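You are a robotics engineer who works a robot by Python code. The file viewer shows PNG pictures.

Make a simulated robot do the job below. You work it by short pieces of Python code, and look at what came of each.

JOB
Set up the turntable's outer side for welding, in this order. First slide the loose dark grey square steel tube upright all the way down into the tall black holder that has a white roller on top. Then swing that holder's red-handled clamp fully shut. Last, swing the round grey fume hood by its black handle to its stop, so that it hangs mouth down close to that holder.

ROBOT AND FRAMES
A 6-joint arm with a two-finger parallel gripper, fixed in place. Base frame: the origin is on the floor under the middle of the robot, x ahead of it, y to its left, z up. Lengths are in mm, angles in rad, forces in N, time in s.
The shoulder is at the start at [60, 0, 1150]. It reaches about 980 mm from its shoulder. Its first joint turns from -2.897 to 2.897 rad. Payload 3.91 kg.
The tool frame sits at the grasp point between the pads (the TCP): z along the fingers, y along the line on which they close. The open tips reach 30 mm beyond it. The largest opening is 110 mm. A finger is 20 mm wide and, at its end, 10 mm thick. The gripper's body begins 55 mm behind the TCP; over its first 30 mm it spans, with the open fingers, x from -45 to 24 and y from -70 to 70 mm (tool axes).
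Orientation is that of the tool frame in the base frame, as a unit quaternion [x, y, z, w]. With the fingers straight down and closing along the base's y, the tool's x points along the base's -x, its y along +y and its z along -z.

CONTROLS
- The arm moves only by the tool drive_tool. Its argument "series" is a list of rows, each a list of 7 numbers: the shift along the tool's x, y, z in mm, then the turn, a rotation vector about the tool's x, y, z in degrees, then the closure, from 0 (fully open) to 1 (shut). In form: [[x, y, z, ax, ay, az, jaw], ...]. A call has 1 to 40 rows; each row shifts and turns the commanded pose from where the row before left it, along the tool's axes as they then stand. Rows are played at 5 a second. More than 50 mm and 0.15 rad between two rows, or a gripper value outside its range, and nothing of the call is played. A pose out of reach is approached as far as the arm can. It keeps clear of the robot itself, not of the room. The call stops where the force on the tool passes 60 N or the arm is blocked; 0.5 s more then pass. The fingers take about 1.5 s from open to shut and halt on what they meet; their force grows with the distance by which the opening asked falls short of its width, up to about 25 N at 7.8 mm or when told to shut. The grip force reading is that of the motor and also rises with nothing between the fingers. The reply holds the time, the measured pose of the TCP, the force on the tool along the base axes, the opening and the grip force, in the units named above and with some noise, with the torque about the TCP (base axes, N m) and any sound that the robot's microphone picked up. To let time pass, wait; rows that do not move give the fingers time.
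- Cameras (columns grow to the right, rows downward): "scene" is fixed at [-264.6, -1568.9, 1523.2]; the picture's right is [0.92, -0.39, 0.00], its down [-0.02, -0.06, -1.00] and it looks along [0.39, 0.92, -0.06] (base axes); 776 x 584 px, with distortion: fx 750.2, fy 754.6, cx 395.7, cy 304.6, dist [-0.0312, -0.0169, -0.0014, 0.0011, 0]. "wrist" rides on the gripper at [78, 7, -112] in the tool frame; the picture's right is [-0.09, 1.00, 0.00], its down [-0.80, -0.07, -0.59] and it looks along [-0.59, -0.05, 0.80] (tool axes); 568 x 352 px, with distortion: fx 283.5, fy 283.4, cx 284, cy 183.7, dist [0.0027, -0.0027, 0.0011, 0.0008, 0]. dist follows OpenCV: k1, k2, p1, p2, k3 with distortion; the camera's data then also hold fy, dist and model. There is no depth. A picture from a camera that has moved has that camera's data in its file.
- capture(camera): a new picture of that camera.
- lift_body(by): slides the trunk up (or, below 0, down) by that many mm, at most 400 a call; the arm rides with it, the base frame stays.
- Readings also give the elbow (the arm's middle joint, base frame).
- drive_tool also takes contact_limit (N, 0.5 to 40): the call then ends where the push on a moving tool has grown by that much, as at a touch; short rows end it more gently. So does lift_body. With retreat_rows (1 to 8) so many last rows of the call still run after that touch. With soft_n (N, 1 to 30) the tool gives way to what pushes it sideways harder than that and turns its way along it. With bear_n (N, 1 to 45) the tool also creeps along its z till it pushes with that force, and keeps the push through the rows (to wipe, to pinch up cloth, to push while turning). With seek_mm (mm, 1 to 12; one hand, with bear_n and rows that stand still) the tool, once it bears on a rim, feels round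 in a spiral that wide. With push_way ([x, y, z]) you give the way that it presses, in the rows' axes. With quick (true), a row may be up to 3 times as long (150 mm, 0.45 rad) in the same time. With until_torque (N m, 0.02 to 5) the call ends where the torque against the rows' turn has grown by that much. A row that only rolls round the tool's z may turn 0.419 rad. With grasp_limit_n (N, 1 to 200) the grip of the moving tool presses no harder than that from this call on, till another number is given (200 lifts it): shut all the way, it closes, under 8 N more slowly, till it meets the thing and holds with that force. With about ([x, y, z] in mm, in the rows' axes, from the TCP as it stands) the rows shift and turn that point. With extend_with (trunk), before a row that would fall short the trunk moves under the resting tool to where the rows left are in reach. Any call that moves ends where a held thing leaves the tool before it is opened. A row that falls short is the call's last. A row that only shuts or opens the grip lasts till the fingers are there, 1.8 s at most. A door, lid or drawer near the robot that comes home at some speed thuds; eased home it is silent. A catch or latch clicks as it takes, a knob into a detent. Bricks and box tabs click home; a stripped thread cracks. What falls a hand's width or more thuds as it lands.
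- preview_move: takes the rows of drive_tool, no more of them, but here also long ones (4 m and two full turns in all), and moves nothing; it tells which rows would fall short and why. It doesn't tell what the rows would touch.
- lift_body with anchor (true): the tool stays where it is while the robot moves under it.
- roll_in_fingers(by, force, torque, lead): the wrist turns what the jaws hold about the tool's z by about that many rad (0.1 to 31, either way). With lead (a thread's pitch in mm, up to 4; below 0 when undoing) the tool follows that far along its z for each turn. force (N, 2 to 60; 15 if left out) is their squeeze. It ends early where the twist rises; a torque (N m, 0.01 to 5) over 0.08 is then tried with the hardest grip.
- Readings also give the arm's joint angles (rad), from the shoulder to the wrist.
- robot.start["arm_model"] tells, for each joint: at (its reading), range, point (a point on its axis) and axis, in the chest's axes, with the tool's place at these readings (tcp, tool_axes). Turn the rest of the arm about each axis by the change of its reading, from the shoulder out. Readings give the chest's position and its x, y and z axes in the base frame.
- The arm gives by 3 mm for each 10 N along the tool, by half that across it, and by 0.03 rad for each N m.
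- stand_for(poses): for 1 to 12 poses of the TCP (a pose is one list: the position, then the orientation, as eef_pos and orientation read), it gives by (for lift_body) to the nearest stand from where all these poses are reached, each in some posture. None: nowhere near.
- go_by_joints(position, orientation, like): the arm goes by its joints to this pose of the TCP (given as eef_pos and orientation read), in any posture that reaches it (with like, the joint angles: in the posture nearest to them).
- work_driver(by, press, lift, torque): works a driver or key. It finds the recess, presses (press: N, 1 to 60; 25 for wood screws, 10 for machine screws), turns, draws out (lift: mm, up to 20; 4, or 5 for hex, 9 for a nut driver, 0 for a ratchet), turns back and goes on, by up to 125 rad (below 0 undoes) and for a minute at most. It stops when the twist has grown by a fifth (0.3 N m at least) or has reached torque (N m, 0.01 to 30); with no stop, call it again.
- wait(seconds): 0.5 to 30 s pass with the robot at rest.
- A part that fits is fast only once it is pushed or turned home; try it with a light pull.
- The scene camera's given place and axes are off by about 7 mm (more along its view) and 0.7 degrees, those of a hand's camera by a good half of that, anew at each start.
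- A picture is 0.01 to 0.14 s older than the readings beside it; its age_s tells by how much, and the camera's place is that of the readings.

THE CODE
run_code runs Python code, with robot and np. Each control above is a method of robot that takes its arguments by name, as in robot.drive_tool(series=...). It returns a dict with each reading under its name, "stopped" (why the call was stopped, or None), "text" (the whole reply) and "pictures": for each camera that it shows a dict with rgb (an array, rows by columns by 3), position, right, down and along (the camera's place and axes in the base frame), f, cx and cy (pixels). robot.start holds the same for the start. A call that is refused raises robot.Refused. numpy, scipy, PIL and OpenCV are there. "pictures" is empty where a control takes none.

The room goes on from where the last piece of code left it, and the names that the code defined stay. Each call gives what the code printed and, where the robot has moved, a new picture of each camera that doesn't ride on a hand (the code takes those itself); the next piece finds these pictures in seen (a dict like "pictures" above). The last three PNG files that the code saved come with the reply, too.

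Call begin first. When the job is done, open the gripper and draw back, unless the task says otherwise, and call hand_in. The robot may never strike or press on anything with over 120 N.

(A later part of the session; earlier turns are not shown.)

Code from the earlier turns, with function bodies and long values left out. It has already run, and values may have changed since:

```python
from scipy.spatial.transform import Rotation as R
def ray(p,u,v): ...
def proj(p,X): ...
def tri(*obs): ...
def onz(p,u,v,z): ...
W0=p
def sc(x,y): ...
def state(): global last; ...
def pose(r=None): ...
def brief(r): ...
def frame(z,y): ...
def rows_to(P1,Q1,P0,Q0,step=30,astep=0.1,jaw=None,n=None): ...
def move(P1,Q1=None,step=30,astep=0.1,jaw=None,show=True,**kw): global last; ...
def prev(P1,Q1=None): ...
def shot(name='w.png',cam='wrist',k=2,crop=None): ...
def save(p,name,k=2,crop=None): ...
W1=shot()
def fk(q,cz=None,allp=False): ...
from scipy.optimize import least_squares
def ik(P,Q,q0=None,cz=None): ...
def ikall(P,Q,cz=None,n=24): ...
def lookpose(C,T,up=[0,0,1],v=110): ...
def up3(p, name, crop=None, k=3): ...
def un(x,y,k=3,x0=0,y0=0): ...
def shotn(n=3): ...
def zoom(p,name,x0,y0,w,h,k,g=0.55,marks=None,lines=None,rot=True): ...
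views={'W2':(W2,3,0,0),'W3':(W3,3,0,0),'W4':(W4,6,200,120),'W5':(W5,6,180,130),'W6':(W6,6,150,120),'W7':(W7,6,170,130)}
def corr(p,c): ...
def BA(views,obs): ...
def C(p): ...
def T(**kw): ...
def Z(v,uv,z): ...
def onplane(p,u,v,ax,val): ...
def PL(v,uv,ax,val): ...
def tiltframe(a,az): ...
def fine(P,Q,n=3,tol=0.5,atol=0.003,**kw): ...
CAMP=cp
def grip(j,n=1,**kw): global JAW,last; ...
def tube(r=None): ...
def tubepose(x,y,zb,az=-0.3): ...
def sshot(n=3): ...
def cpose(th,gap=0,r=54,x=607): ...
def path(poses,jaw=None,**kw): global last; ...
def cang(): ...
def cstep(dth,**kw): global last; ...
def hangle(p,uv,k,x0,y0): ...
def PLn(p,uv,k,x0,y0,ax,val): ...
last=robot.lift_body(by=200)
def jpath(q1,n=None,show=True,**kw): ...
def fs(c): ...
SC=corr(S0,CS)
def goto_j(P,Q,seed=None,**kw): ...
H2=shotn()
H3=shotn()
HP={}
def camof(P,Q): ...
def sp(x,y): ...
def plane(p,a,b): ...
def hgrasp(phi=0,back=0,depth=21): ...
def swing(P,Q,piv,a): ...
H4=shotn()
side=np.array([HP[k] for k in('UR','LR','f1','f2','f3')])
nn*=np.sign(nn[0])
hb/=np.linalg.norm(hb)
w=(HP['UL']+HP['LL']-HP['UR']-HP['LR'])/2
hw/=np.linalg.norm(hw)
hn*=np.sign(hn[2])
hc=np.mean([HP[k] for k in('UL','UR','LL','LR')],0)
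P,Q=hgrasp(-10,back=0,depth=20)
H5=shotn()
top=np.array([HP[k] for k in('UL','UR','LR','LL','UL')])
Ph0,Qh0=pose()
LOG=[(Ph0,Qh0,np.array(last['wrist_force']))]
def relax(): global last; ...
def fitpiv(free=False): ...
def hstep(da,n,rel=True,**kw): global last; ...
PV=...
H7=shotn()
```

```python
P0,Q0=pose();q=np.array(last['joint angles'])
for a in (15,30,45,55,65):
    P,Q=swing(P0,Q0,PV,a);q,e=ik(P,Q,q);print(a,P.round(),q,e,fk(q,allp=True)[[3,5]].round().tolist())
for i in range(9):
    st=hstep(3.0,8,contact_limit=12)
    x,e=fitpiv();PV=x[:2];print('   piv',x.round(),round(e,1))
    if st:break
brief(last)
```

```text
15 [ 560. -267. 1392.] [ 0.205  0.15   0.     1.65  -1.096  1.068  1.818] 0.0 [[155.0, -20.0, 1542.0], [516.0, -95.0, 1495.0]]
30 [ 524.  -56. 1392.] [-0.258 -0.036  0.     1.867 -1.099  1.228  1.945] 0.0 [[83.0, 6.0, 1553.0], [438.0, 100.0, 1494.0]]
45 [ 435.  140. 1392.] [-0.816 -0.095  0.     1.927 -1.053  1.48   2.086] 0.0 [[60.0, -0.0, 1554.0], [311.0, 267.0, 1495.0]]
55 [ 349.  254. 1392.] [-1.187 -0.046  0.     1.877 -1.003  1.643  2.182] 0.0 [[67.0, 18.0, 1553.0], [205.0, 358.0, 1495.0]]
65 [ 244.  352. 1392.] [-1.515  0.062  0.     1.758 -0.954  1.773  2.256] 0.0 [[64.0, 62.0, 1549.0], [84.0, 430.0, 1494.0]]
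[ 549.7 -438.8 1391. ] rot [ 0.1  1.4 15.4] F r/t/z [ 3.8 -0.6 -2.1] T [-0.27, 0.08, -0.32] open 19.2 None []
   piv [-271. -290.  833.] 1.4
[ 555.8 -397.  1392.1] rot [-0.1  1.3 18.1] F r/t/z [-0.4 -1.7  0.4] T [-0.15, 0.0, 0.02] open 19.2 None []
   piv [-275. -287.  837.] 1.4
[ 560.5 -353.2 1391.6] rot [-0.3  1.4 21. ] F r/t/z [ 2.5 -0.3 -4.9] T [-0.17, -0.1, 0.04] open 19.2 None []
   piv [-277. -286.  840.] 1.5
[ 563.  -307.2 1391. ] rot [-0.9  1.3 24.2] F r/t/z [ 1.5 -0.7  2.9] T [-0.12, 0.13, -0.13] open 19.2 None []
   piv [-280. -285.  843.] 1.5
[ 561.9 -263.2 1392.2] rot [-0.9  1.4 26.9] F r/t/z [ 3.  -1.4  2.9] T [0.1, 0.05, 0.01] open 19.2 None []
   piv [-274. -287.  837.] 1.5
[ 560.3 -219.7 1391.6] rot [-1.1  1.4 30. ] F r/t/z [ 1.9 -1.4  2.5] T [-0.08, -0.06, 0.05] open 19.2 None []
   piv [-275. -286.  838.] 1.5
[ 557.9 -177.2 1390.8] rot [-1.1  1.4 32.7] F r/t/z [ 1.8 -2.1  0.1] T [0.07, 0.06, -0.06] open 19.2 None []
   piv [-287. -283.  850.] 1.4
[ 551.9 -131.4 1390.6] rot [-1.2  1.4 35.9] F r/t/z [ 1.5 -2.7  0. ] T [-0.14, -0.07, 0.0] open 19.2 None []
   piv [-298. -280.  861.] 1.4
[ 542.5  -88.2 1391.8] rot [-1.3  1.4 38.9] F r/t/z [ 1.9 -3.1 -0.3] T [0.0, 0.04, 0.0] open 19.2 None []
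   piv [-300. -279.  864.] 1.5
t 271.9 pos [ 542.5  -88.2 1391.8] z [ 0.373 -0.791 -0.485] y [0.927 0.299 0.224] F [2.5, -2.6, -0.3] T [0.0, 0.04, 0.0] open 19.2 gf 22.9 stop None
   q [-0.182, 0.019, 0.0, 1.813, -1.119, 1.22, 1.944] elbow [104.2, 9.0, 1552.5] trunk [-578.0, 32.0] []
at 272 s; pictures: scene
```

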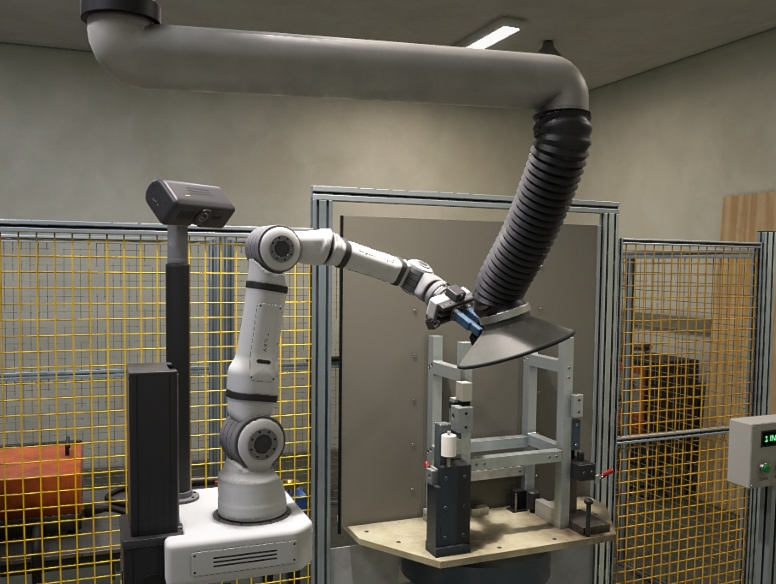

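```python
def fitpiv():
    X=np.array([l[0][:2] for l in LOG])
    s=least_squares(lambda x:np.linalg.norm(X-x[:2],axis=1)-x[2],[PV[0],PV[1],850]);return s.x,np.abs(s.fun).max()
x,e=fitpiv();PV=x[:2];print(x,e)
P0,Q0=pose();q=np.array(last['joint angles'])
print('angle moved',np.degrees(np.arctan2(*(P0[:2]-PV)[::-1])-np.arctan2(*(Ph0[:2]-PV)[::-1])))
hood0=np.array([436,-781,1343.])
tot=np.degrees(np.arctan2(*(P0[:2]-PV)[::-1])-np.arctan2(*(Ph0[:2]-PV)[::-1]))
for a in (0,10,20,25,30,35):
    P,Q=swing(P0,Q0,PV,a);q,e=ik(P,Q,q);print(a,P.round(),q,e,'wrist',fk(q,allp=True)[5].round(),'cam',(P+Q.apply(CAMP)).round(),'hood',swing(hood0,Q0,PV,tot+a)[0].round())
S6=sshot();zoom(S6,'s.png',380,240,240,240,5,g=0.7,rot=False)
H8=shotn();zoom(C(H8),'a.png',0,0,568,352,2,g=0.7)
```

```text
[-310.00941853 -277.91363691  873.40743668] 1.3738792794232495
angle moved 39.35604308732675
0 [ 542.  -88. 1392.] [-0.18   0.02   0.     1.814 -1.119  1.22   1.945] 0.0 wrist [ 466.   74. 1491.] cam [ 510.   44. 1381.] hood [ 586. -194. 1343.]
10 [ 497.   57. 1392.] [-0.548 -0.035  0.     1.875 -1.092  1.385  2.036] 0.0 wrist [ 393.  203. 1491.] cam [ 442.  182. 1381.] hood [ 558.  -40. 1343.]
20 [ 426.  192. 1392.] [-0.927 -0.017  0.     1.855 -1.047  1.558  2.13 ] 0.0 wrist [ 299.  318. 1491.] cam [ 351.  305. 1381.] hood [ 503.  107. 1343.]
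25 [ 382.  254. 1392.] [-1.107  0.019  0.     1.815 -1.022  1.637  2.172] 0.0 wrist [ 245.  369. 1491.] cam [ 297.  360. 1381.] hood [ 466.  177. 1343.]
30 [ 333.  313. 1392.] [-1.276  0.071  0.     1.755 -0.997  1.708  2.208] 0.0 wrist [ 186.  415. 1491.] cam [ 239.  411. 1381.] hood [ 424.  243. 1343.]
35 [ 280.  366. 1392.] [-1.432  0.136  0.     1.676 -0.976  1.771  2.233] 0.0 wrist [ 124.  456. 1491.] cam [ 177.  456. 1381.] hood [ 376.  305. 1343.]
at 272 s; pictures: s.png, a.png
```

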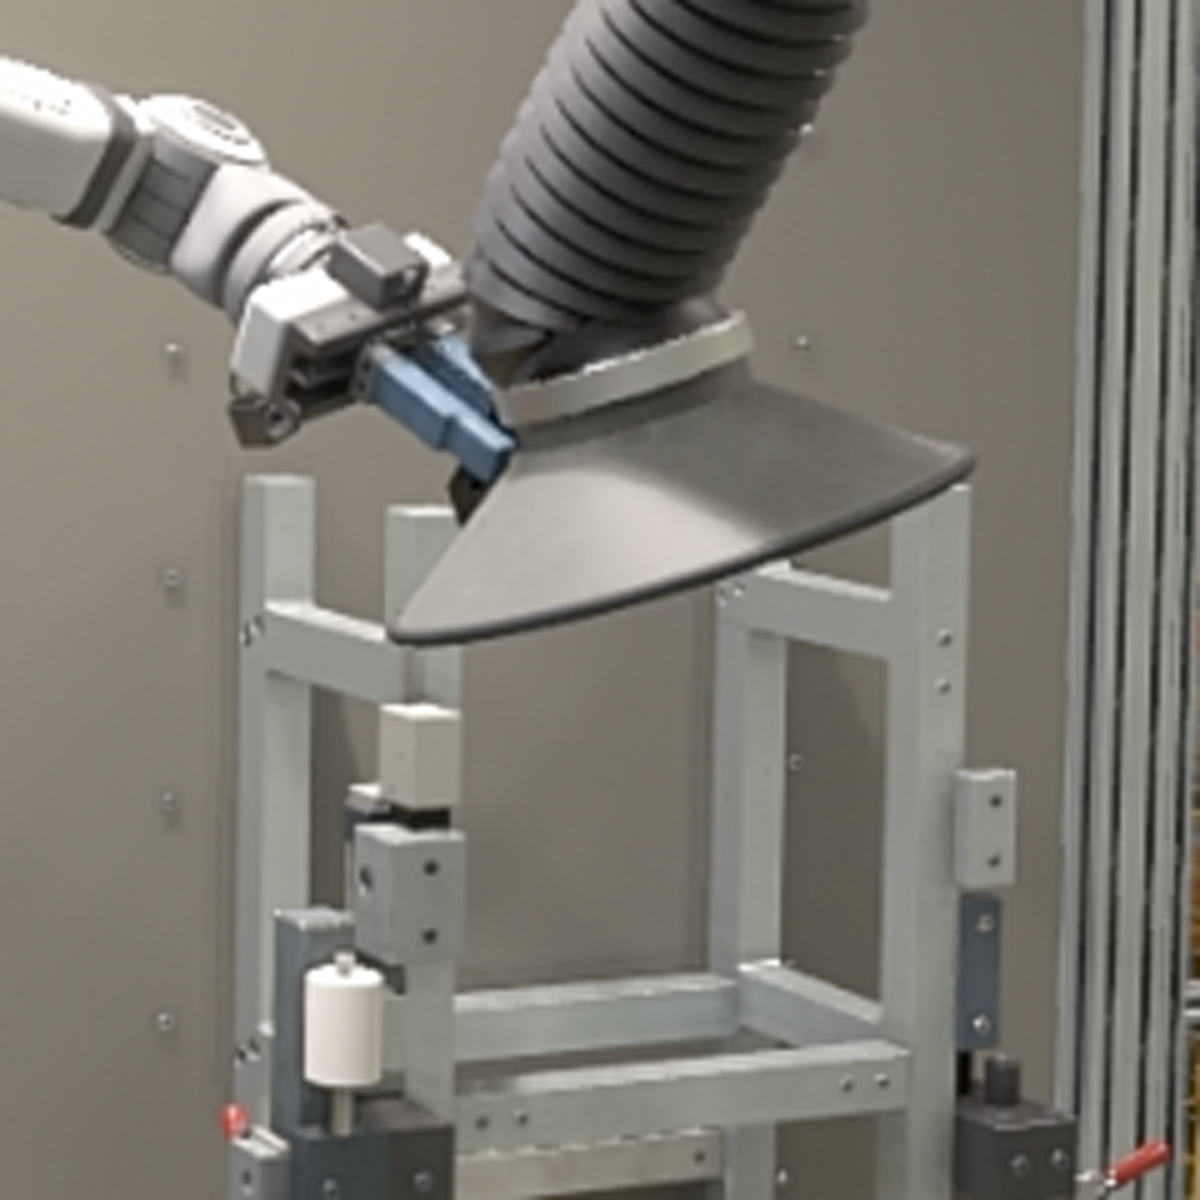

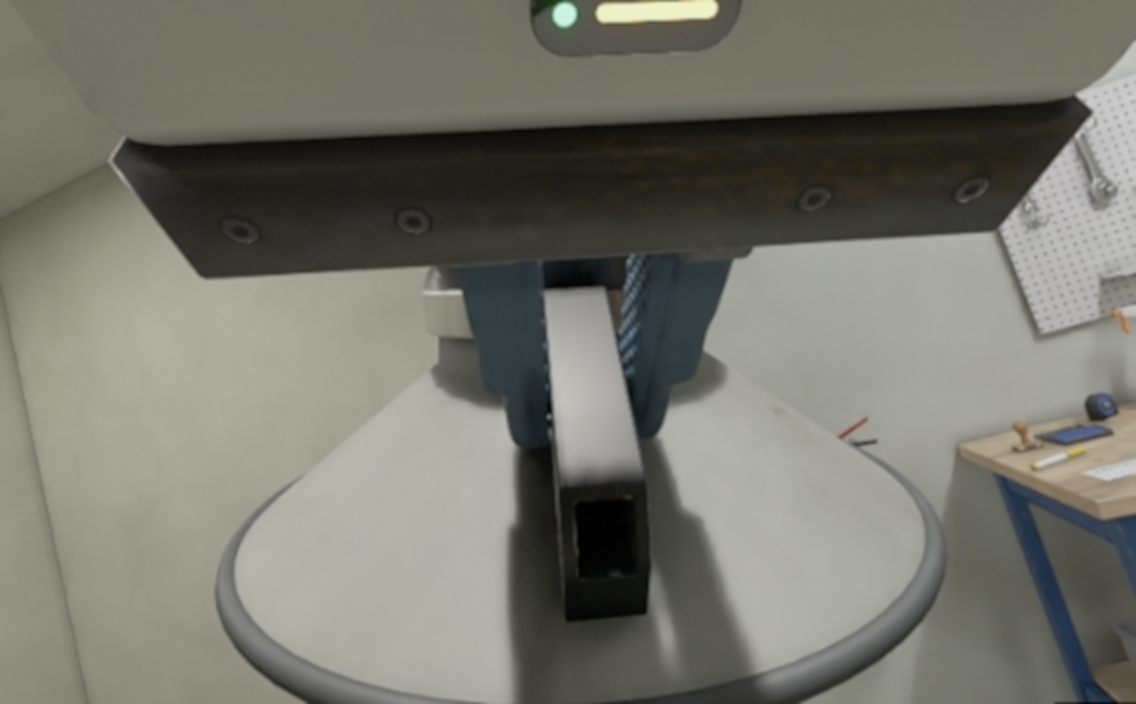

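```python
for i in range(9):
    st=hstep(2.5,8,contact_limit=7)
    if st:break
    x,e=fitpiv();PV=x[:2]
print(x,e);brief(last)
```

```text
[ 533.4  -49.7 1391.6] rot [-1.4  1.4 41.8] F r/t/z [ 2.7 -1.2  0.3] T [-0.01, -0.02, 0.17] open 19.2 None []
[ 523.7  -12.9 1391.1] rot [-1.3  1.3 44.3] F r/t/z [ 1.3 -1.5  1.5] T [-0.02, 0.01, 0.04] open 19.2 None []
[ 512.3   23.7 1390.8] rot [-1.4  1.2 46.9] F r/t/z [ 0.9 -0.7 -0.4] T [-0.04, 0.0, 0.08] open 19.2 None []
[ 495.4   60.8 1391.8] rot [-1.5  1.3 49.7] F r/t/z [ 0.6 -1.9 -0.5] T [0.01, -0.01, 0.24] open 19.2 None []
[ 480.6   96.2 1391.5] rot [-1.6  1.2 52.5] F r/t/z [-1.1 -1.8  0.1] T [0.02, 0.01, -0.05] open 19.2 None []
[ 464.4  131.9 1390.7] rot [-1.6  1.2 54.9] F r/t/z [ 0.4 -2.3  1.5] T [-0.02, -0.03, 0.3] open 19.2 None []
[ 446.5  164.5 1392.3] rot [-1.7  1.1 57.7] F r/t/z [ 2.3 -1.3 -0.2] T [-0.03, -0.02, 0.05] open 19.2 None []
[ 427.2  197.9 1391. ] rot [-1.6  1.2 60.3] F r/t/z [ 0.3 -1.2  1.3] T [-0.01, 0.0, 0.18] open 19.2 None []
[ 405.1  230.  1390.1] rot [-2.   1.1 63.2] F r/t/z [ 0.7 -1.1  0.8] T [0.03, 0.0, 0.17] open 19.2 None []
[-323.91677901 -275.71573166  887.14657135] 1.5619045514857817
t 294.6 pos [ 405.1  230.  1390.1] z [ 0.667 -0.57  -0.48 ] y [0.722 0.656 0.223] F [1.2, -0.5, 0.8] T [0.03, 0.0, 0.17] open 19.2 gf 22.8 stop None
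   q [-1.031, 0.0, 0.0, 1.838, -1.044, 1.585, 2.143] elbow [80.0, 30.3, 1551.4] trunk [-578.0, 32.0] []
at 295 s; pictures: scene
```

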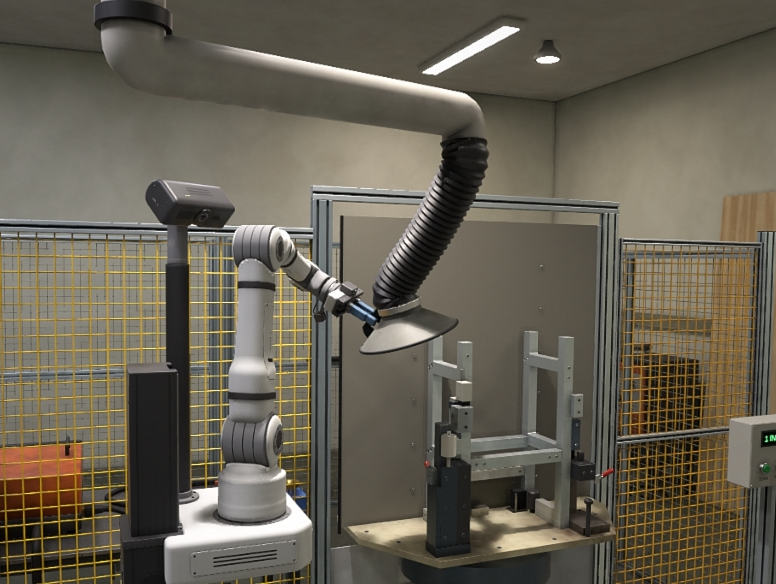

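```python
for uv in [(560,62),(560,45),(560,25),(560,12),(540,4)]:
    o,d=ray(C(W0),*uv);print(uv,'dy/dx',d[1]/d[0],[ (o+d*(y-o[1])/d[1]).round().tolist() for y in (450,480,510)])
for u in (312,320,332):
    o,d=ray(SC,u,400);print(u,[(o+d*(y-o[1])/d[1]).round().tolist() for y in (450,480,510)])
zoom(W0,'a.png',340,0,228,130,6,g=0.8,rot=False)
P0,Q0=pose();q=np.array(last['joint angles'])
for a in (0,3,6,9,12):
    P,Q=swing(P0,Q0,PV,a);q,e=ik(P,Q,q);print(a,P.round(),'wrist',fk(q,allp=True)[5].round(),'cam',(P+Q.apply(CAMP)).round())
```

```text
(560, 62) dy/dx 2.9066955519522746 [[375.0, 450.0, 1228.0], [385.0, 480.0, 1195.0], [395.0, 510.0, 1161.0]]
(560, 45) dy/dx 3.426291228569378 [[357.0, 450.0, 1217.0], [366.0, 480.0, 1183.0], [375.0, 510.0, 1149.0]]
(560, 25) dy/dx 4.328460324230551 [[337.0, 450.0, 1205.0], [344.0, 480.0, 1169.0], [351.0, 510.0, 1134.0]]
(560, 12) dy/dx 5.213823883190184 [[323.0, 450.0, 1197.0], [329.0, 480.0, 1161.0], [335.0, 510.0, 1125.0]]
(540, 4) dy/dx 5.727822796673896 [[318.0, 450.0, 1159.0], [323.0, 480.0, 1120.0], [328.0, 510.0, 1081.0]]
312 [[319.0, 450.0, 1141.0], [328.0, 480.0, 1135.0], [337.0, 510.0, 1129.0]]
320 [[342.0, 450.0, 1140.0], [352.0, 480.0, 1134.0], [361.0, 510.0, 1128.0]]
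332 [[378.0, 450.0, 1137.0], [388.0, 480.0, 1132.0], [397.0, 510.0, 1126.0]]
0 [ 405.  230. 1390.] wrist [ 268.  347. 1489.] cam [ 321.  337. 1378.]
3 [ 378.  267. 1390.] wrist [ 235.  377. 1489.] cam [ 288.  370. 1378.]
6 [ 348.  303. 1390.] wrist [ 200.  405. 1488.] cam [ 254.  401. 1378.]
9 [ 317.  338. 1390.] wrist [ 164.  432. 1489.] cam [ 217.  431. 1378.]
12 [ 284.  371. 1390.] wrist [ 126.  456. 1489.] cam [ 180.  458. 1378.]
at 295 s; pictures: a.png
```

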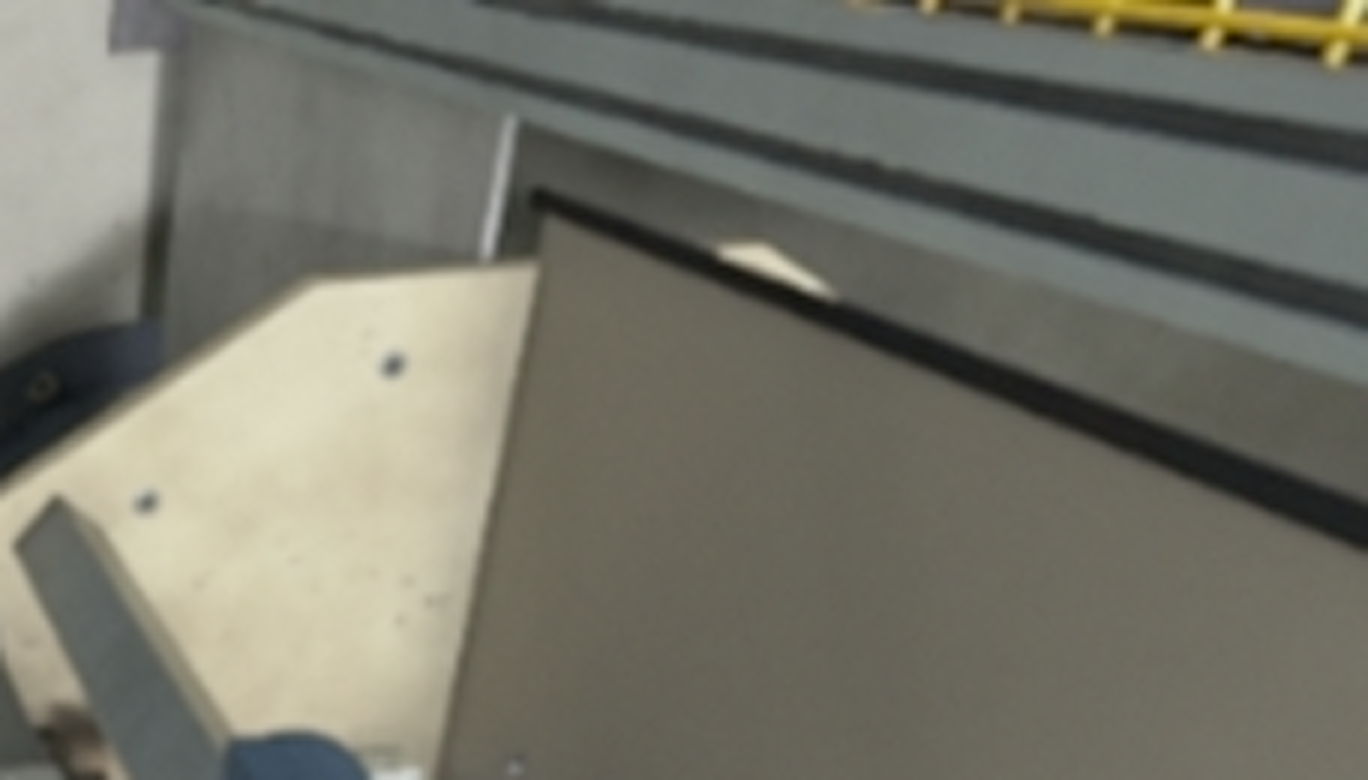

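```python
for i in range(4):
    st=hstep(1.5,8,contact_limit=6)
    if st:break
brief(last)
S7=sshot();zoom(S7,'s.png',220,210,280,280,4,g=0.7,rot=False)
```

```text
[ 391.6  249.3 1391.6] rot [-1.9  1.1 64.9] F r/t/z [ 0.4 -0.9  0.5] T [0.01, -0.03, 0.16] open 19.2 None []
[ 377.3  268.7 1391.7] rot [-2.   1.1 66.5] F r/t/z [-0.5 -1.6 -0.3] T [-0.02, -0.01, -0.02] open 19.2 None []
[ 364.2  285.6 1392.1] rot [-2.   1.  68.1] F r/t/z [ 1.  -1.7 -0.1] T [0.0, 0.03, 0.1] open 19.2 None []
[ 348.4  305.2 1392.3] rot [-1.9  0.9 69.8] F r/t/z [ 0.6 -1.  -5.1] T [0.03, -0.03, 0.25] open 19.2 None []
t 304.6 pos [ 348.4  305.2 1392.3] z [ 0.728 -0.488 -0.482] y [0.641 0.734 0.225] F [1.1, -0.4, -5.1] T [0.03, -0.03, 0.25] open 19.2 gf 22.8 stop None
   q [-1.241, 0.058, 0.0, 1.772, -1.016, 1.667, 2.183] elbow [78.9, 58.9, 1550.9] trunk [-578.0, 32.0] []
at 305 s; pictures: scene, s.png
```

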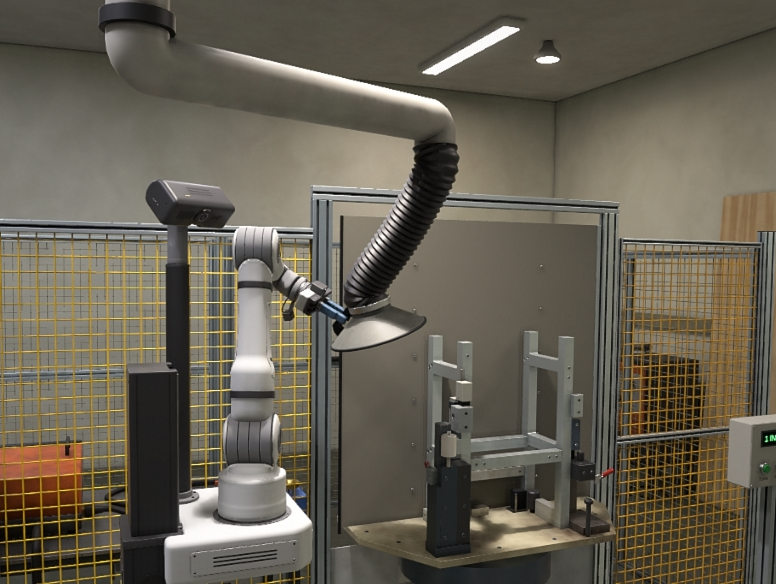

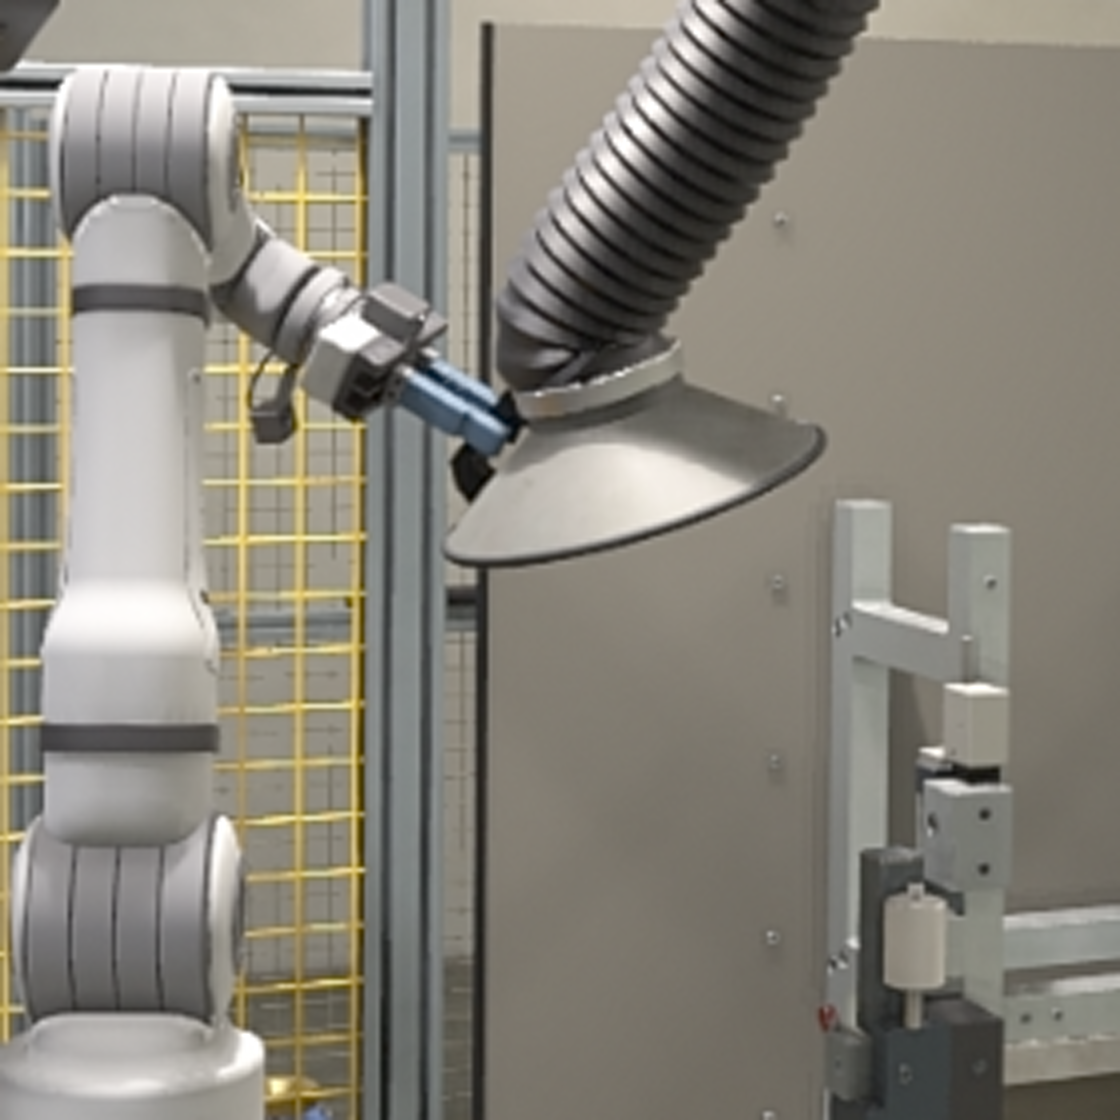

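```python
f=lambda x,y:(340+(x+.5)/6-.5,(y+.5)/6-.5)
print('foot plate',onz(C(W0),*f(110,50),5),onz(C(W0),*f(160,52),5),'post base',onz(C(W0),*f(175,5),5),'panel',onz(C(W0),*f(168,300),30))
print('partition edge',onz(C(W0),*f(538,265),750),onz(C(W0),*f(440,775),750))
zoom(W1,'a.png',330,0,238,100,5,g=0.8,rot=False)
P0,Q0=pose();print('angle',np.degrees(np.arctan2(*(P0[:2]-PV)[::-1])-np.arctan2(*(Ph0[:2]-PV)[::-1])))
ap=fk(np.array(last['joint angles']),allp=True);print(ap.round())
```

```text
foot plate [413.2 461.5   5. ] [418.  501.6   5. ] post base [386.9 510.7   5. ] panel [598.8 517.7  30. ]
partition edge [442.9 499.4 750. ] [697.5 500.9 750. ]
angle 67.36058774570608
[[  60.    0.  992.]
 [  60.    0. 1152.]
 [  62.    7. 1271.]
 [  80.   58. 1549.]
 [ 120.  175. 1555.]
 [ 199.  405. 1490.]
 [ 250.  371. 1457.]
 [ 348.  305. 1392.]]
at 305 s; pictures: a.png
```

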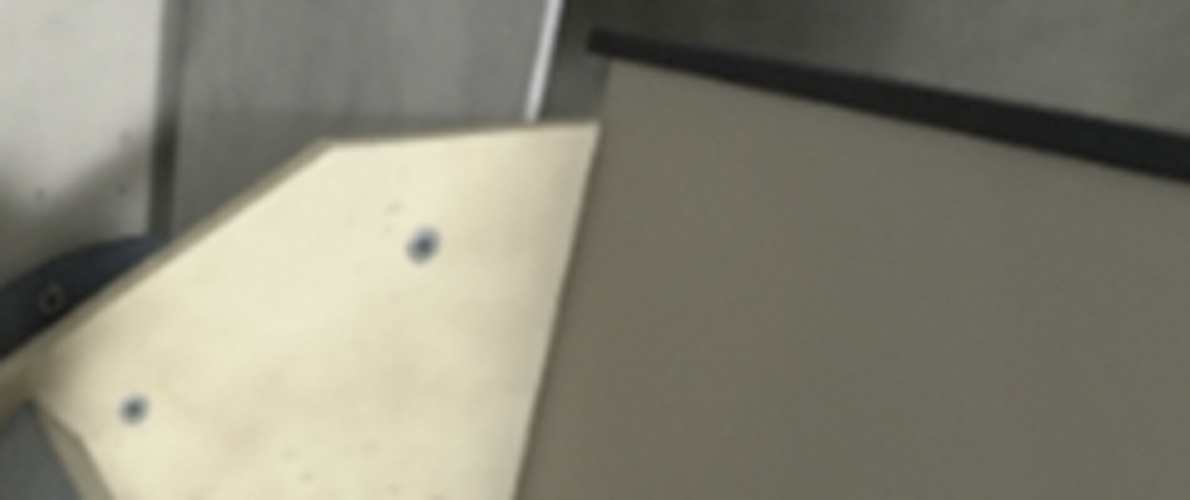

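```python
for i in range(3):
    st=hstep(1.0,6,contact_limit=6)
    if st:break
brief(last)
P0,Q0=pose();print('angle',np.degrees(np.arctan2(*(P0[:2]-PV)[::-1])-np.arctan2(*(Ph0[:2]-PV)[::-1])),fk(np.array(last['joint angles']),allp=True)[5].round())
```

```text
[ 337.7  317.5 1390.6] rot [-1.9  0.8 71.2] F r/t/z [-1.  -0.7  0.8] T [-0.24, 0.09, 0.06] open 19.2 None []
[ 327.8  326.5 1391.8] rot [-1.8  0.9 72. ] F r/t/z [-0.6 -0.2 -0.5] T [-0.02, -0.02, -0.07] open 19.2 None []
[ 317.3  339.5 1391. ] rot [-1.8  0.8 73.3] F r/t/z [ 1.8 -1.9 -0.1] T [0.01, -0.01, 0.15] open 19.2 None []
t 311.0 pos [ 317.3  339.5 1391. ] z [ 0.756 -0.442 -0.483] y [0.596 0.771 0.226] F [2.6, -0.1, -0.1] T [0.01, -0.01, 0.15] open 19.2 gf 22.9 stop None
   q [-1.339, 0.091, 0.0, 1.733, -1.005, 1.702, 2.199] elbow [77.9, 71.5, 1546.3] trunk [-578.0, 32.0] []
angle 70.34638213487 [ 162.  430. 1490.]
at 311 s; pictures: scene
```

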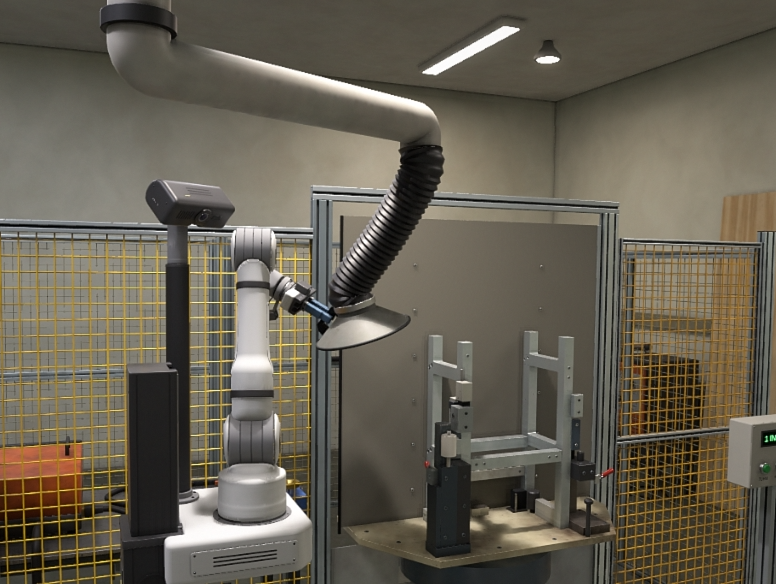

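```python
ball,e=tri((C(H2),*un(772,520,2.5)),(C(H3),*un(925,535,2.5)));print(ball,e,np.linalg.norm(ball-H2['position'])*35/283,np.linalg.norm(ball-H3['position'])*47/283*0.93)
P0,Q0=pose();tot=np.degrees(np.arctan2(*(P0[:2]-PV)[::-1])-np.arctan2(*(Ph0[:2]-PV)[::-1]))
# hood pose now = rigid with tool
def now(X): return P0+Q0.apply(Qh0.inv().apply(X-Ph0))
print('ball now',now(ball),swing(ball,Q0,PV,tot)[0],'hood',now(hood0))
piv_t=np.array([0,0,16.])
q=np.array(last['joint angles'])
for rot in(20,25,30):
    Q1=Q0*R.from_rotvec([0,np.radians(rot),0]);P1=P0+Q0.apply(piv_t+[7,0,0])-Q1.apply(piv_t)
    print(rot,Q1.apply([0,0,1]).round(2),'box to ball',[round(float(np.linalg.norm(P1+Q1.apply([-45,0,z])-now(ball)))) for z in(-55,-85)])
    for a in(0,3,5,7):
        P,Q=swing(P1,Q1,PV,a);qq,e=ik(P,Q,q)
        print('   ',a,P.round(),qq,e,'wrist',fk(qq,allp=True)[5].round(),'cam',(P+Q.apply(CAMP)).round(),'body',(P+Q.apply([24,70,-85])).round())
```

```text
[ 427.4 -739.3 1443.5] [4.6, 4.6] 54.716583380838294 52.671145534643074
ball now [ 368.7250667   280.74591628 1445.94278989] [ 365.35314933  275.91298601 1443.5       ] hood [ 411.81093379  273.79107137 1345.90110763]
20 [ 0.62 -0.26 -0.74] box to ball [79, 103]
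    0 [ 318.  340. 1389.] [-1.249  0.011  0.     1.686 -0.731  1.526  2.057] 0.0 wrist [ 191.  393. 1542.] cam [ 213.  420. 1424.] body [ 295.  430. 1453.]
    3 [ 285.  373. 1389.] [-1.347  0.05   0.     1.642 -0.726  1.561  2.087] 0.0 wrist [ 155.  419. 1542.] cam [ 176.  447. 1424.] body [ 257.  461. 1453.]
    5 [ 262.  393. 1389.] [-1.409  0.078  0.     1.609 -0.723  1.582  2.104] 0.0 wrist [ 131.  435. 1542.] cam [ 150.  464. 1424.] body [ 231.  481. 1453.]
    7 [ 238.  413. 1389.] [-1.47   0.109  0.     1.573 -0.72   1.604  2.119] 0.0 wrist [ 106.  451. 1541.] cam [ 124.  480. 1424.] body [ 204.  500. 1453.]
25 [ 0.57 -0.21 -0.8 ] box to ball [72, 95]
    0 [ 318.  339. 1390.] [-1.216 -0.007  0.     1.676 -0.654  1.489  2.008] 0.0 wrist [ 201.  382. 1553.] cam [ 215.  415. 1436.] body [ 298.  425. 1460.]
    3 [ 285.  372. 1390.] [-1.316  0.03   0.     1.635 -0.652  1.521  2.043] 0.0 wrist [ 166.  408. 1553.] cam [ 178.  442. 1436.] body [ 261.  457. 1460.]
    5 [ 262.  393. 1390.] [-1.38   0.057  0.     1.603 -0.65   1.542  2.063] 0.0 wrist [ 142.  425. 1553.] cam [ 152.  459. 1436.] body [ 235.  476. 1460.]
    7 [ 239.  413. 1390.] [-1.441  0.087  0.     1.568 -0.648  1.562  2.081] 0.0 wrist [ 118.  440. 1553.] cam [ 126.  475. 1436.] body [ 208.  496. 1460.]
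30 [ 0.52 -0.15 -0.84] box to ball [64, 87]
    0 [ 319.  338. 1391.] [-1.179 -0.024  0.     1.667 -0.572  1.454  1.954] 0.0 wrist [ 213.  370. 1563.] cam [ 217.  409. 1447.] body [ 302.  420. 1466.]
    3 [ 286.  371. 1391.] [-1.281  0.012  0.     1.628 -0.573  1.484  1.995] 0.0 wrist [ 178.  397. 1563.] cam [ 181.  437. 1447.] body [ 265.  452. 1466.]
    5 [ 263.  392. 1391.] [-1.346  0.038  0.     1.598 -0.572  1.503  2.018] 0.0 wrist [ 155.  414. 1563.] cam [ 156.  454. 1447.] body [ 239.  472. 1466.]
    7 [ 240.  412. 1391.] [-1.409  0.067  0.     1.565 -0.572  1.522  2.039] 0.0 wrist [ 130.  430. 1563.] cam [ 130.  470. 1447.] body [ 213.  491. 1466.]
at 311 s; pictures: none, as the robot has not moved
```

```python
grip(0.68,3)
Q1=Q0*R.from_rotvec([0,np.radians(23),0]);P1=P0+Q0.apply(piv_t+[7,0,0])-Q1.apply(piv_t)
move(P1,Q1,step=3,astep=0.035,contact_limit=4);state();fine(P1,Q1,n=1,step=3)
H9=shotn();zoom(C(H9),'a.png',150,100,270,250,3,g=0.6)
```

```text
t 313.2 pos [ 315.6  339.5 1391. ] z [ 0.755 -0.444 -0.482] y [0.597 0.77  0.225] F [0.6, 0.3, 0.7] T [0.0, 0.03, 0.02] open 35.4 gf 0.0 stop None
   q [-1.34, 0.091, 0.0, 1.731, -1.004, 1.703, 2.199] elbow [77.9, 71.5, 1546.3] trunk [-578.0, 32.0] []
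t 316.0 pos [ 318.7  339.5 1390. ] z [ 0.59  -0.234 -0.773] y [0.599 0.769 0.224] F [-0.6, -1.2, -0.6] T [-0.01, 0.03, -0.03] open 35.4 gf 0.0 stop None
   q [-1.23, 0.003, 0.0, 1.676, -0.688, 1.51, 2.03] elbow [74.4, 38.1, 1549.9] trunk [-578.0, 32.0] []
t 317.5 pos [ 318.6  339.3 1389.9] z [ 0.584 -0.226 -0.78 ] y [0.594 0.773 0.222] F [0.8, 0.3, -0.4] T [-0.03, 0.01, 0.01] open 35.4 gf 0.0 stop None
   q [-1.227, 0.0, 0.0, 1.677, -0.679, 1.504, 2.019] elbow [72.0, 34.9, 1550.1] trunk [-578.0, 32.0] []
at 317 s; pictures: scene, a.png
```

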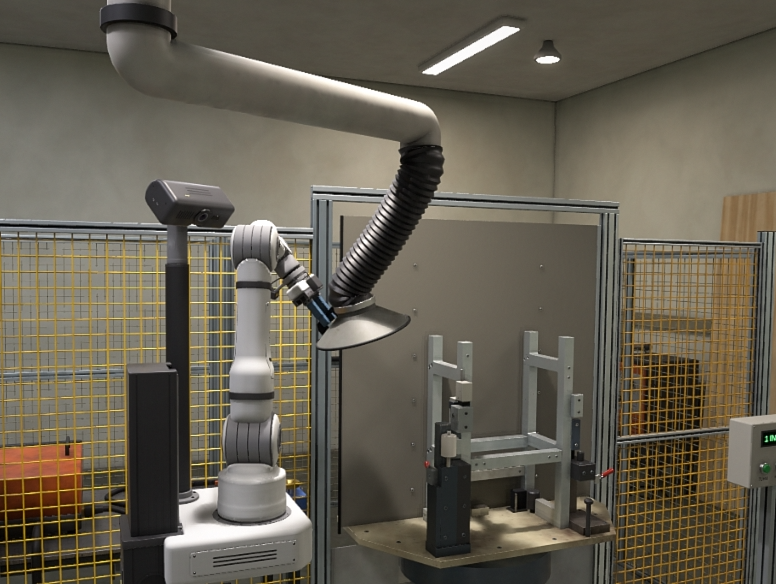

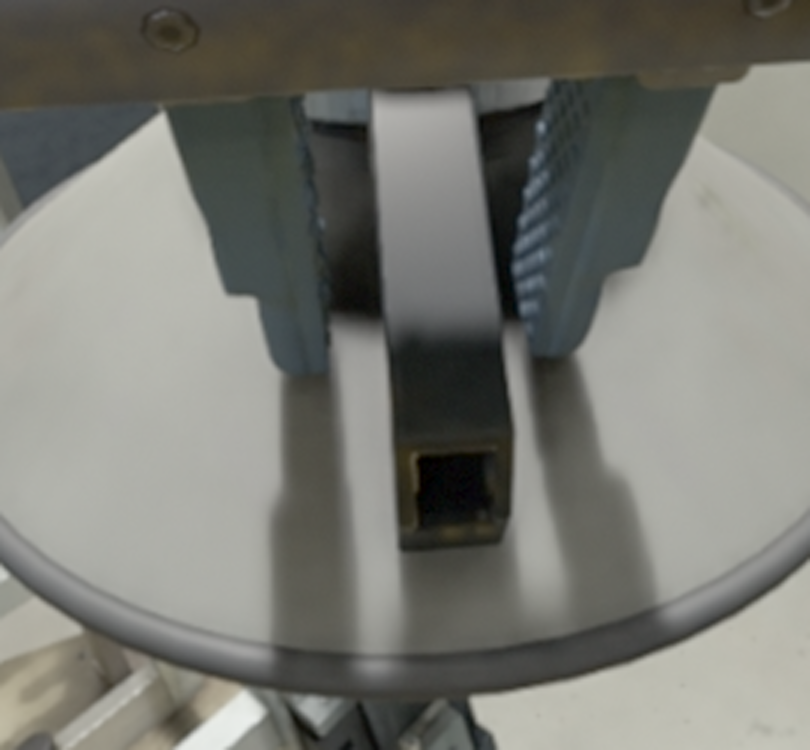

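```python
P,Q=pose();move(P+Q.apply([0,-1.0,0]),Q,show=False)
grip(0.8,2);grip(1.0,4);state()
Ph1,Qh1=pose();tot1=tot
def ang():
    P=pose()[0];return round(float(tot1+np.degrees(np.arctan2(*(P[:2]-PV)[::-1])-np.arctan2(*(Ph1[:2]-PV)[::-1]))),2)
for i in range(5):
    st=hstep(1.0,6,contact_limit=6);print('  angle',ang(),fk(np.array(last['joint angles']),allp=True)[5].round())
    if st:break
S7=sshot();zoom(S7,'s.png',220,210,280,280,4,g=0.7,rot=False)
```

```text
t 319.4 pos [ 316.3  338.3 1390.7] z [ 0.584 -0.226 -0.78 ] y [0.594 0.773 0.222] F [-1.4, -0.2, -0.4] T [0.01, 0.03, 0.01] open 22.3 gf 0.1 stop None
   q [-1.229, -0.003, 0.0, 1.681, -0.679, 1.503, 2.019] elbow [73.0, 34.5, 1554.4] trunk [-578.0, 32.0] []
t 321.4 pos [ 316.1  338.2 1391.2] z [ 0.584 -0.226 -0.779] y [0.596 0.771 0.223] F [-0.3, -0.8, 0.7] T [-0.01, -0.02, -0.01] open 19.2 gf 22.3 stop None
   q [-1.229, -0.003, 0.0, 1.679, -0.679, 1.504, 2.023] elbow [73.0, 34.5, 1554.4] trunk [-578.0, 32.0] []
[ 307.3  349.6 1390.4] rot [21.7  7.7 78.8] F r/t/z [ 0.4 -1.3  0.4] T [0.02, 0.02, -0.15] open 19.2 None []
  angle 71.27 [ 186.  393. 1550.]
[ 295.7  359.4 1390.7] rot [21.8  7.9 79.9] F r/t/z [-0.6 -2.4 -0.2] T [-0.01, 0.0, 0.27] open 19.2 None []
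  angle 72.24 [ 174.  402. 1550.]
[ 284.8  372.1 1390. ] rot [21.8  8.1 81.3] F r/t/z [-1.  -1.   0.1] T [-0.03, 0.0, 0.06] open 19.2 None []
  angle 73.32 [ 162.  411. 1550.]
[ 272.7  381.9 1390.4] rot [21.7  8.5 82.2] F r/t/z [ 1.   1.9 -4.5] T [0.03, -0.02, 0.02] open 19.2 None []
  angle 74.32 [ 150.  418. 1550.]
[ 262.2  392.3 1390. ] rot [21.6  8.5 83.3] F r/t/z [-0.8 -1.4  0.1] T [-0.05, -0.04, 0.05] open 19.2 None []
  angle 75.27 [ 138.  427. 1551.]
at 333 s; pictures: scene, s.png
```

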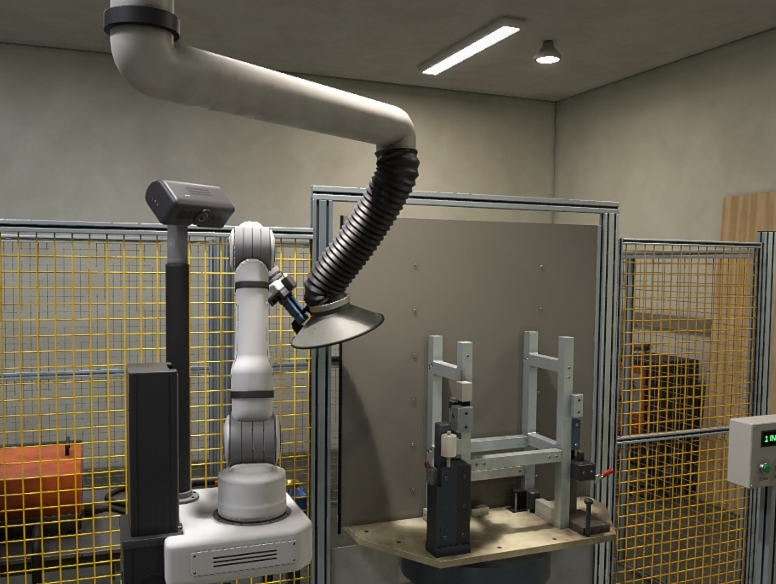

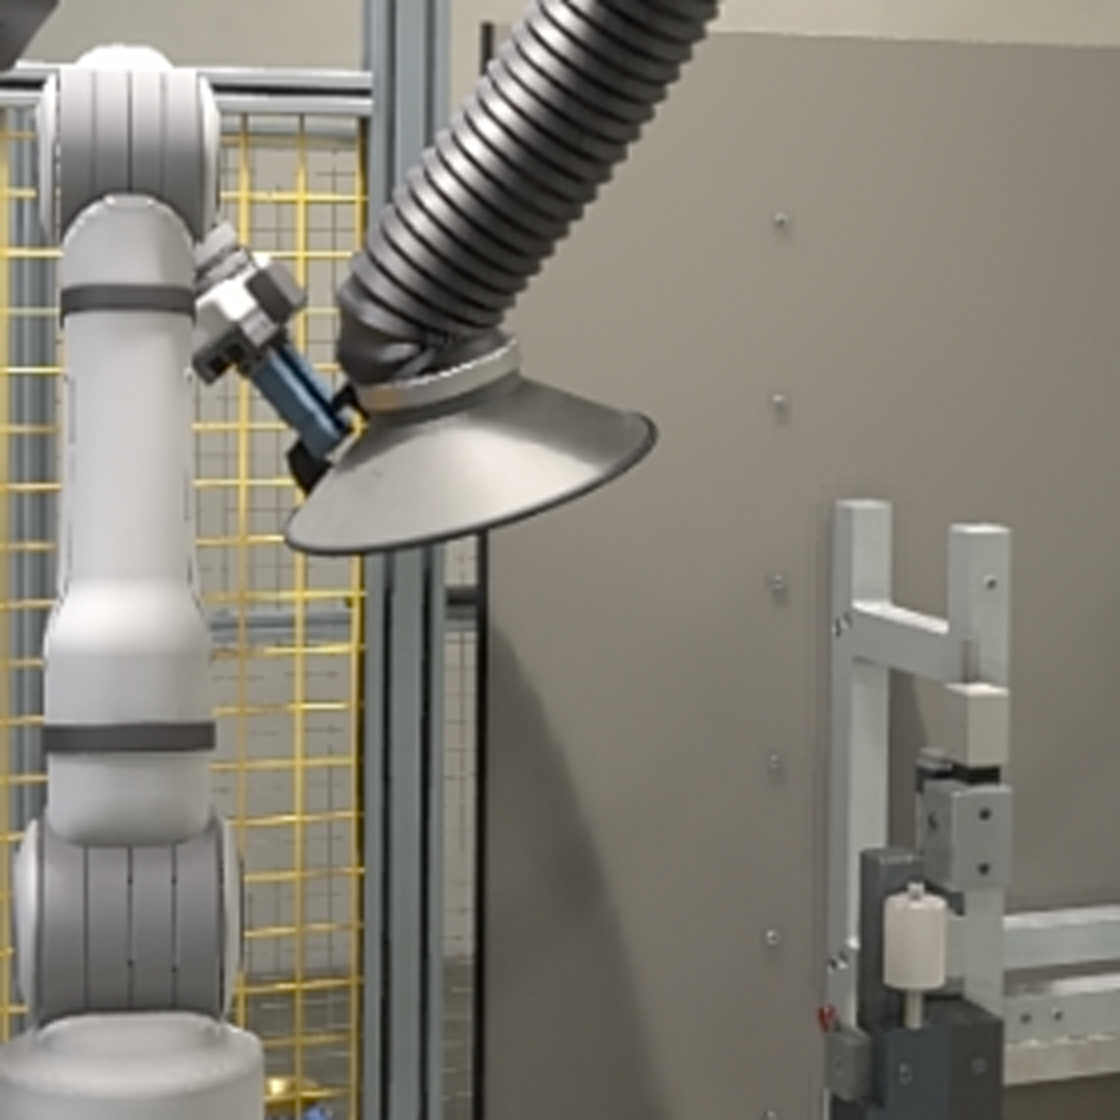

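```python
Ph2,Qh2=pose();tot2=ang()
grip(0.62,3)
P,Q=pose()
# lean toward the robot while drawing back
Qa=Q*R.from_rotvec([np.radians(-20),0,0]);Qb=Q*R.from_rotvec([np.radians(20),0,0])
print(Qa.apply([0,0,1]).round(2),Qb.apply([0,0,1]).round(2))
Ql=Qa if Qa.apply([0,0,1])[1]>Qb.apply([0,0,1])[1] else Qb
for PP,QQ in [(P+Q.apply([0,0,-30]),Ql),(P+Q.apply([0,-60,-50]),Ql)]:
    qq,e=ik(PP,QQ);print(PP.round(),qq,e,'wrist',fk(qq,allp=True)[5].round(),'cam',(PP+QQ.apply(CAMP)).round(),'body',(PP+QQ.apply([24,70,-85])).round())
for Cp,Tp in [([130,330,1500],[380,450,1340]),([150,380,1480],[380,460,1340])]:
    P2,Q2=lookpose(Cp,Tp,[0,0,-1],v=100);qq,e=ik(P2,Q2);print(P2.round(),Q2.as_matrix().round(2),qq,e,fk(qq,allp=True)[5].round())
```

```text
t 335.4 pos [ 261.9  392.9 1390.9] z [ 0.606 -0.167 -0.778] y [0.519 0.824 0.228] F [0.1, -0.2, 0.3] T [0.01, -0.01, 0.01] open 41.5 gf 0.1 stop None
   q [-1.391, 0.061, 0.0, 1.606, -0.675, 1.553, 2.07] elbow [70.3, 60.1, 1547.0] trunk [-578.0, 32.0] []
[ 0.75  0.13 -0.65] [ 0.39 -0.44 -0.81]
[ 244.  398. 1414.] [-1.489 -0.09   0.     1.78  -0.865  1.306  2.185] 0.0 wrist [  91.  372. 1548.] cam [ 115.  433. 1444.] body [ 185.  458. 1489.]
[ 200.  352. 1416.] [-1.61  -0.208  0.     1.886 -0.866  1.405  2.256] 0.0 wrist [  47.  326. 1550.] cam [  72.  386. 1446.] body [ 142.  412. 1491.]
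[ 249.  387. 1465.] [[-0.65 -0.49  0.58]
 [-0.41  0.87  0.28]
 [-0.64 -0.06 -0.77]] [-1.36  -0.164  0.     1.65  -0.567  1.237  0.899] 0.0 [ 131.  330. 1623.]
[ 275.  423. 1446.] [[-0.69 -0.39  0.61]
 [-0.33  0.92  0.21]
 [-0.64 -0.06 -0.77]] [-1.338 -0.04   0.     1.582 -0.61   1.24   1.011] 0.0 [ 150.  380. 1602.]
at 335 s; pictures: scene
```

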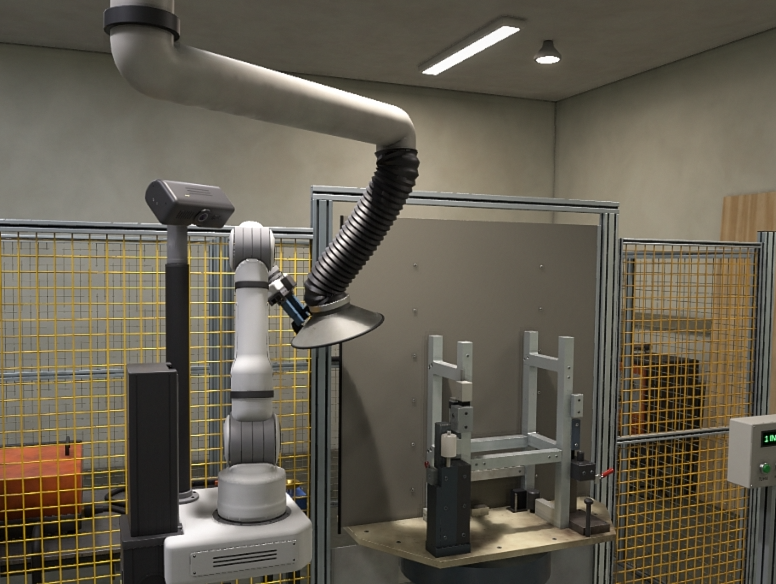

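```python
Qm=Q*R.from_rotvec([np.radians(-10),0,0])
move(P+Q.apply([0,0,-32]),Qm,step=4,astep=0.03,contact_limit=4)
JAW=0.4
move([200,355,1450],tiltframe(38,0),step=8,astep=0.06,contact_limit=4);state()
move([190,350,1450],tiltframe(35,35),step=8,astep=0.08,contact_limit=4);state()
F1=shotn();zoom(C(F1),'a.png',0,0,568,352,2.5,g=0.7)
```

```text
t 337.5 pos [ 241.1  398.5 1414.7] z [ 0.684 -0.024 -0.729] y [0.408 0.841 0.355] F [-0.2, -1.0, 0.2] T [0.02, -0.01, 0.0] open 41.5 gf 0.2 stop None
   q [-1.47, -0.012, 0.0, 1.651, -0.757, 1.473, 2.114] elbow [62.7, 32.8, 1551.6] trunk [-578.0, 32.0] []
t 340.2 pos [ 210.6  365.5 1441.6] z [ 0.633 -0.003 -0.774] y [0.114 0.989 0.089] F [-0.8, -0.7, 1.0] T [-0.02, 0.02, 0.03] open 65.7 gf 0.0 stop None
   q [-1.513, -0.099, 0.0, 1.648, -0.686, 1.555, 1.656] elbow [59.7, -4.4, 1553.7] trunk [-578.0, 32.0] []
t 341.4 pos [ 209.7  365.8 1441.7] z [ 0.633  0.019 -0.774] y [0.08  0.993 0.09 ] F [-0.9, 0.4, -0.1] T [-0.01, 0.0, 0.02] open 65.7 gf 0.1 stop None
   q [-1.517, -0.113, 0.0, 1.66, -0.684, 1.538, 1.634] elbow [59.6, -4.1, 1553.2] trunk [-578.0, 32.0] []
at 342 s; pictures: scene, a.png
```

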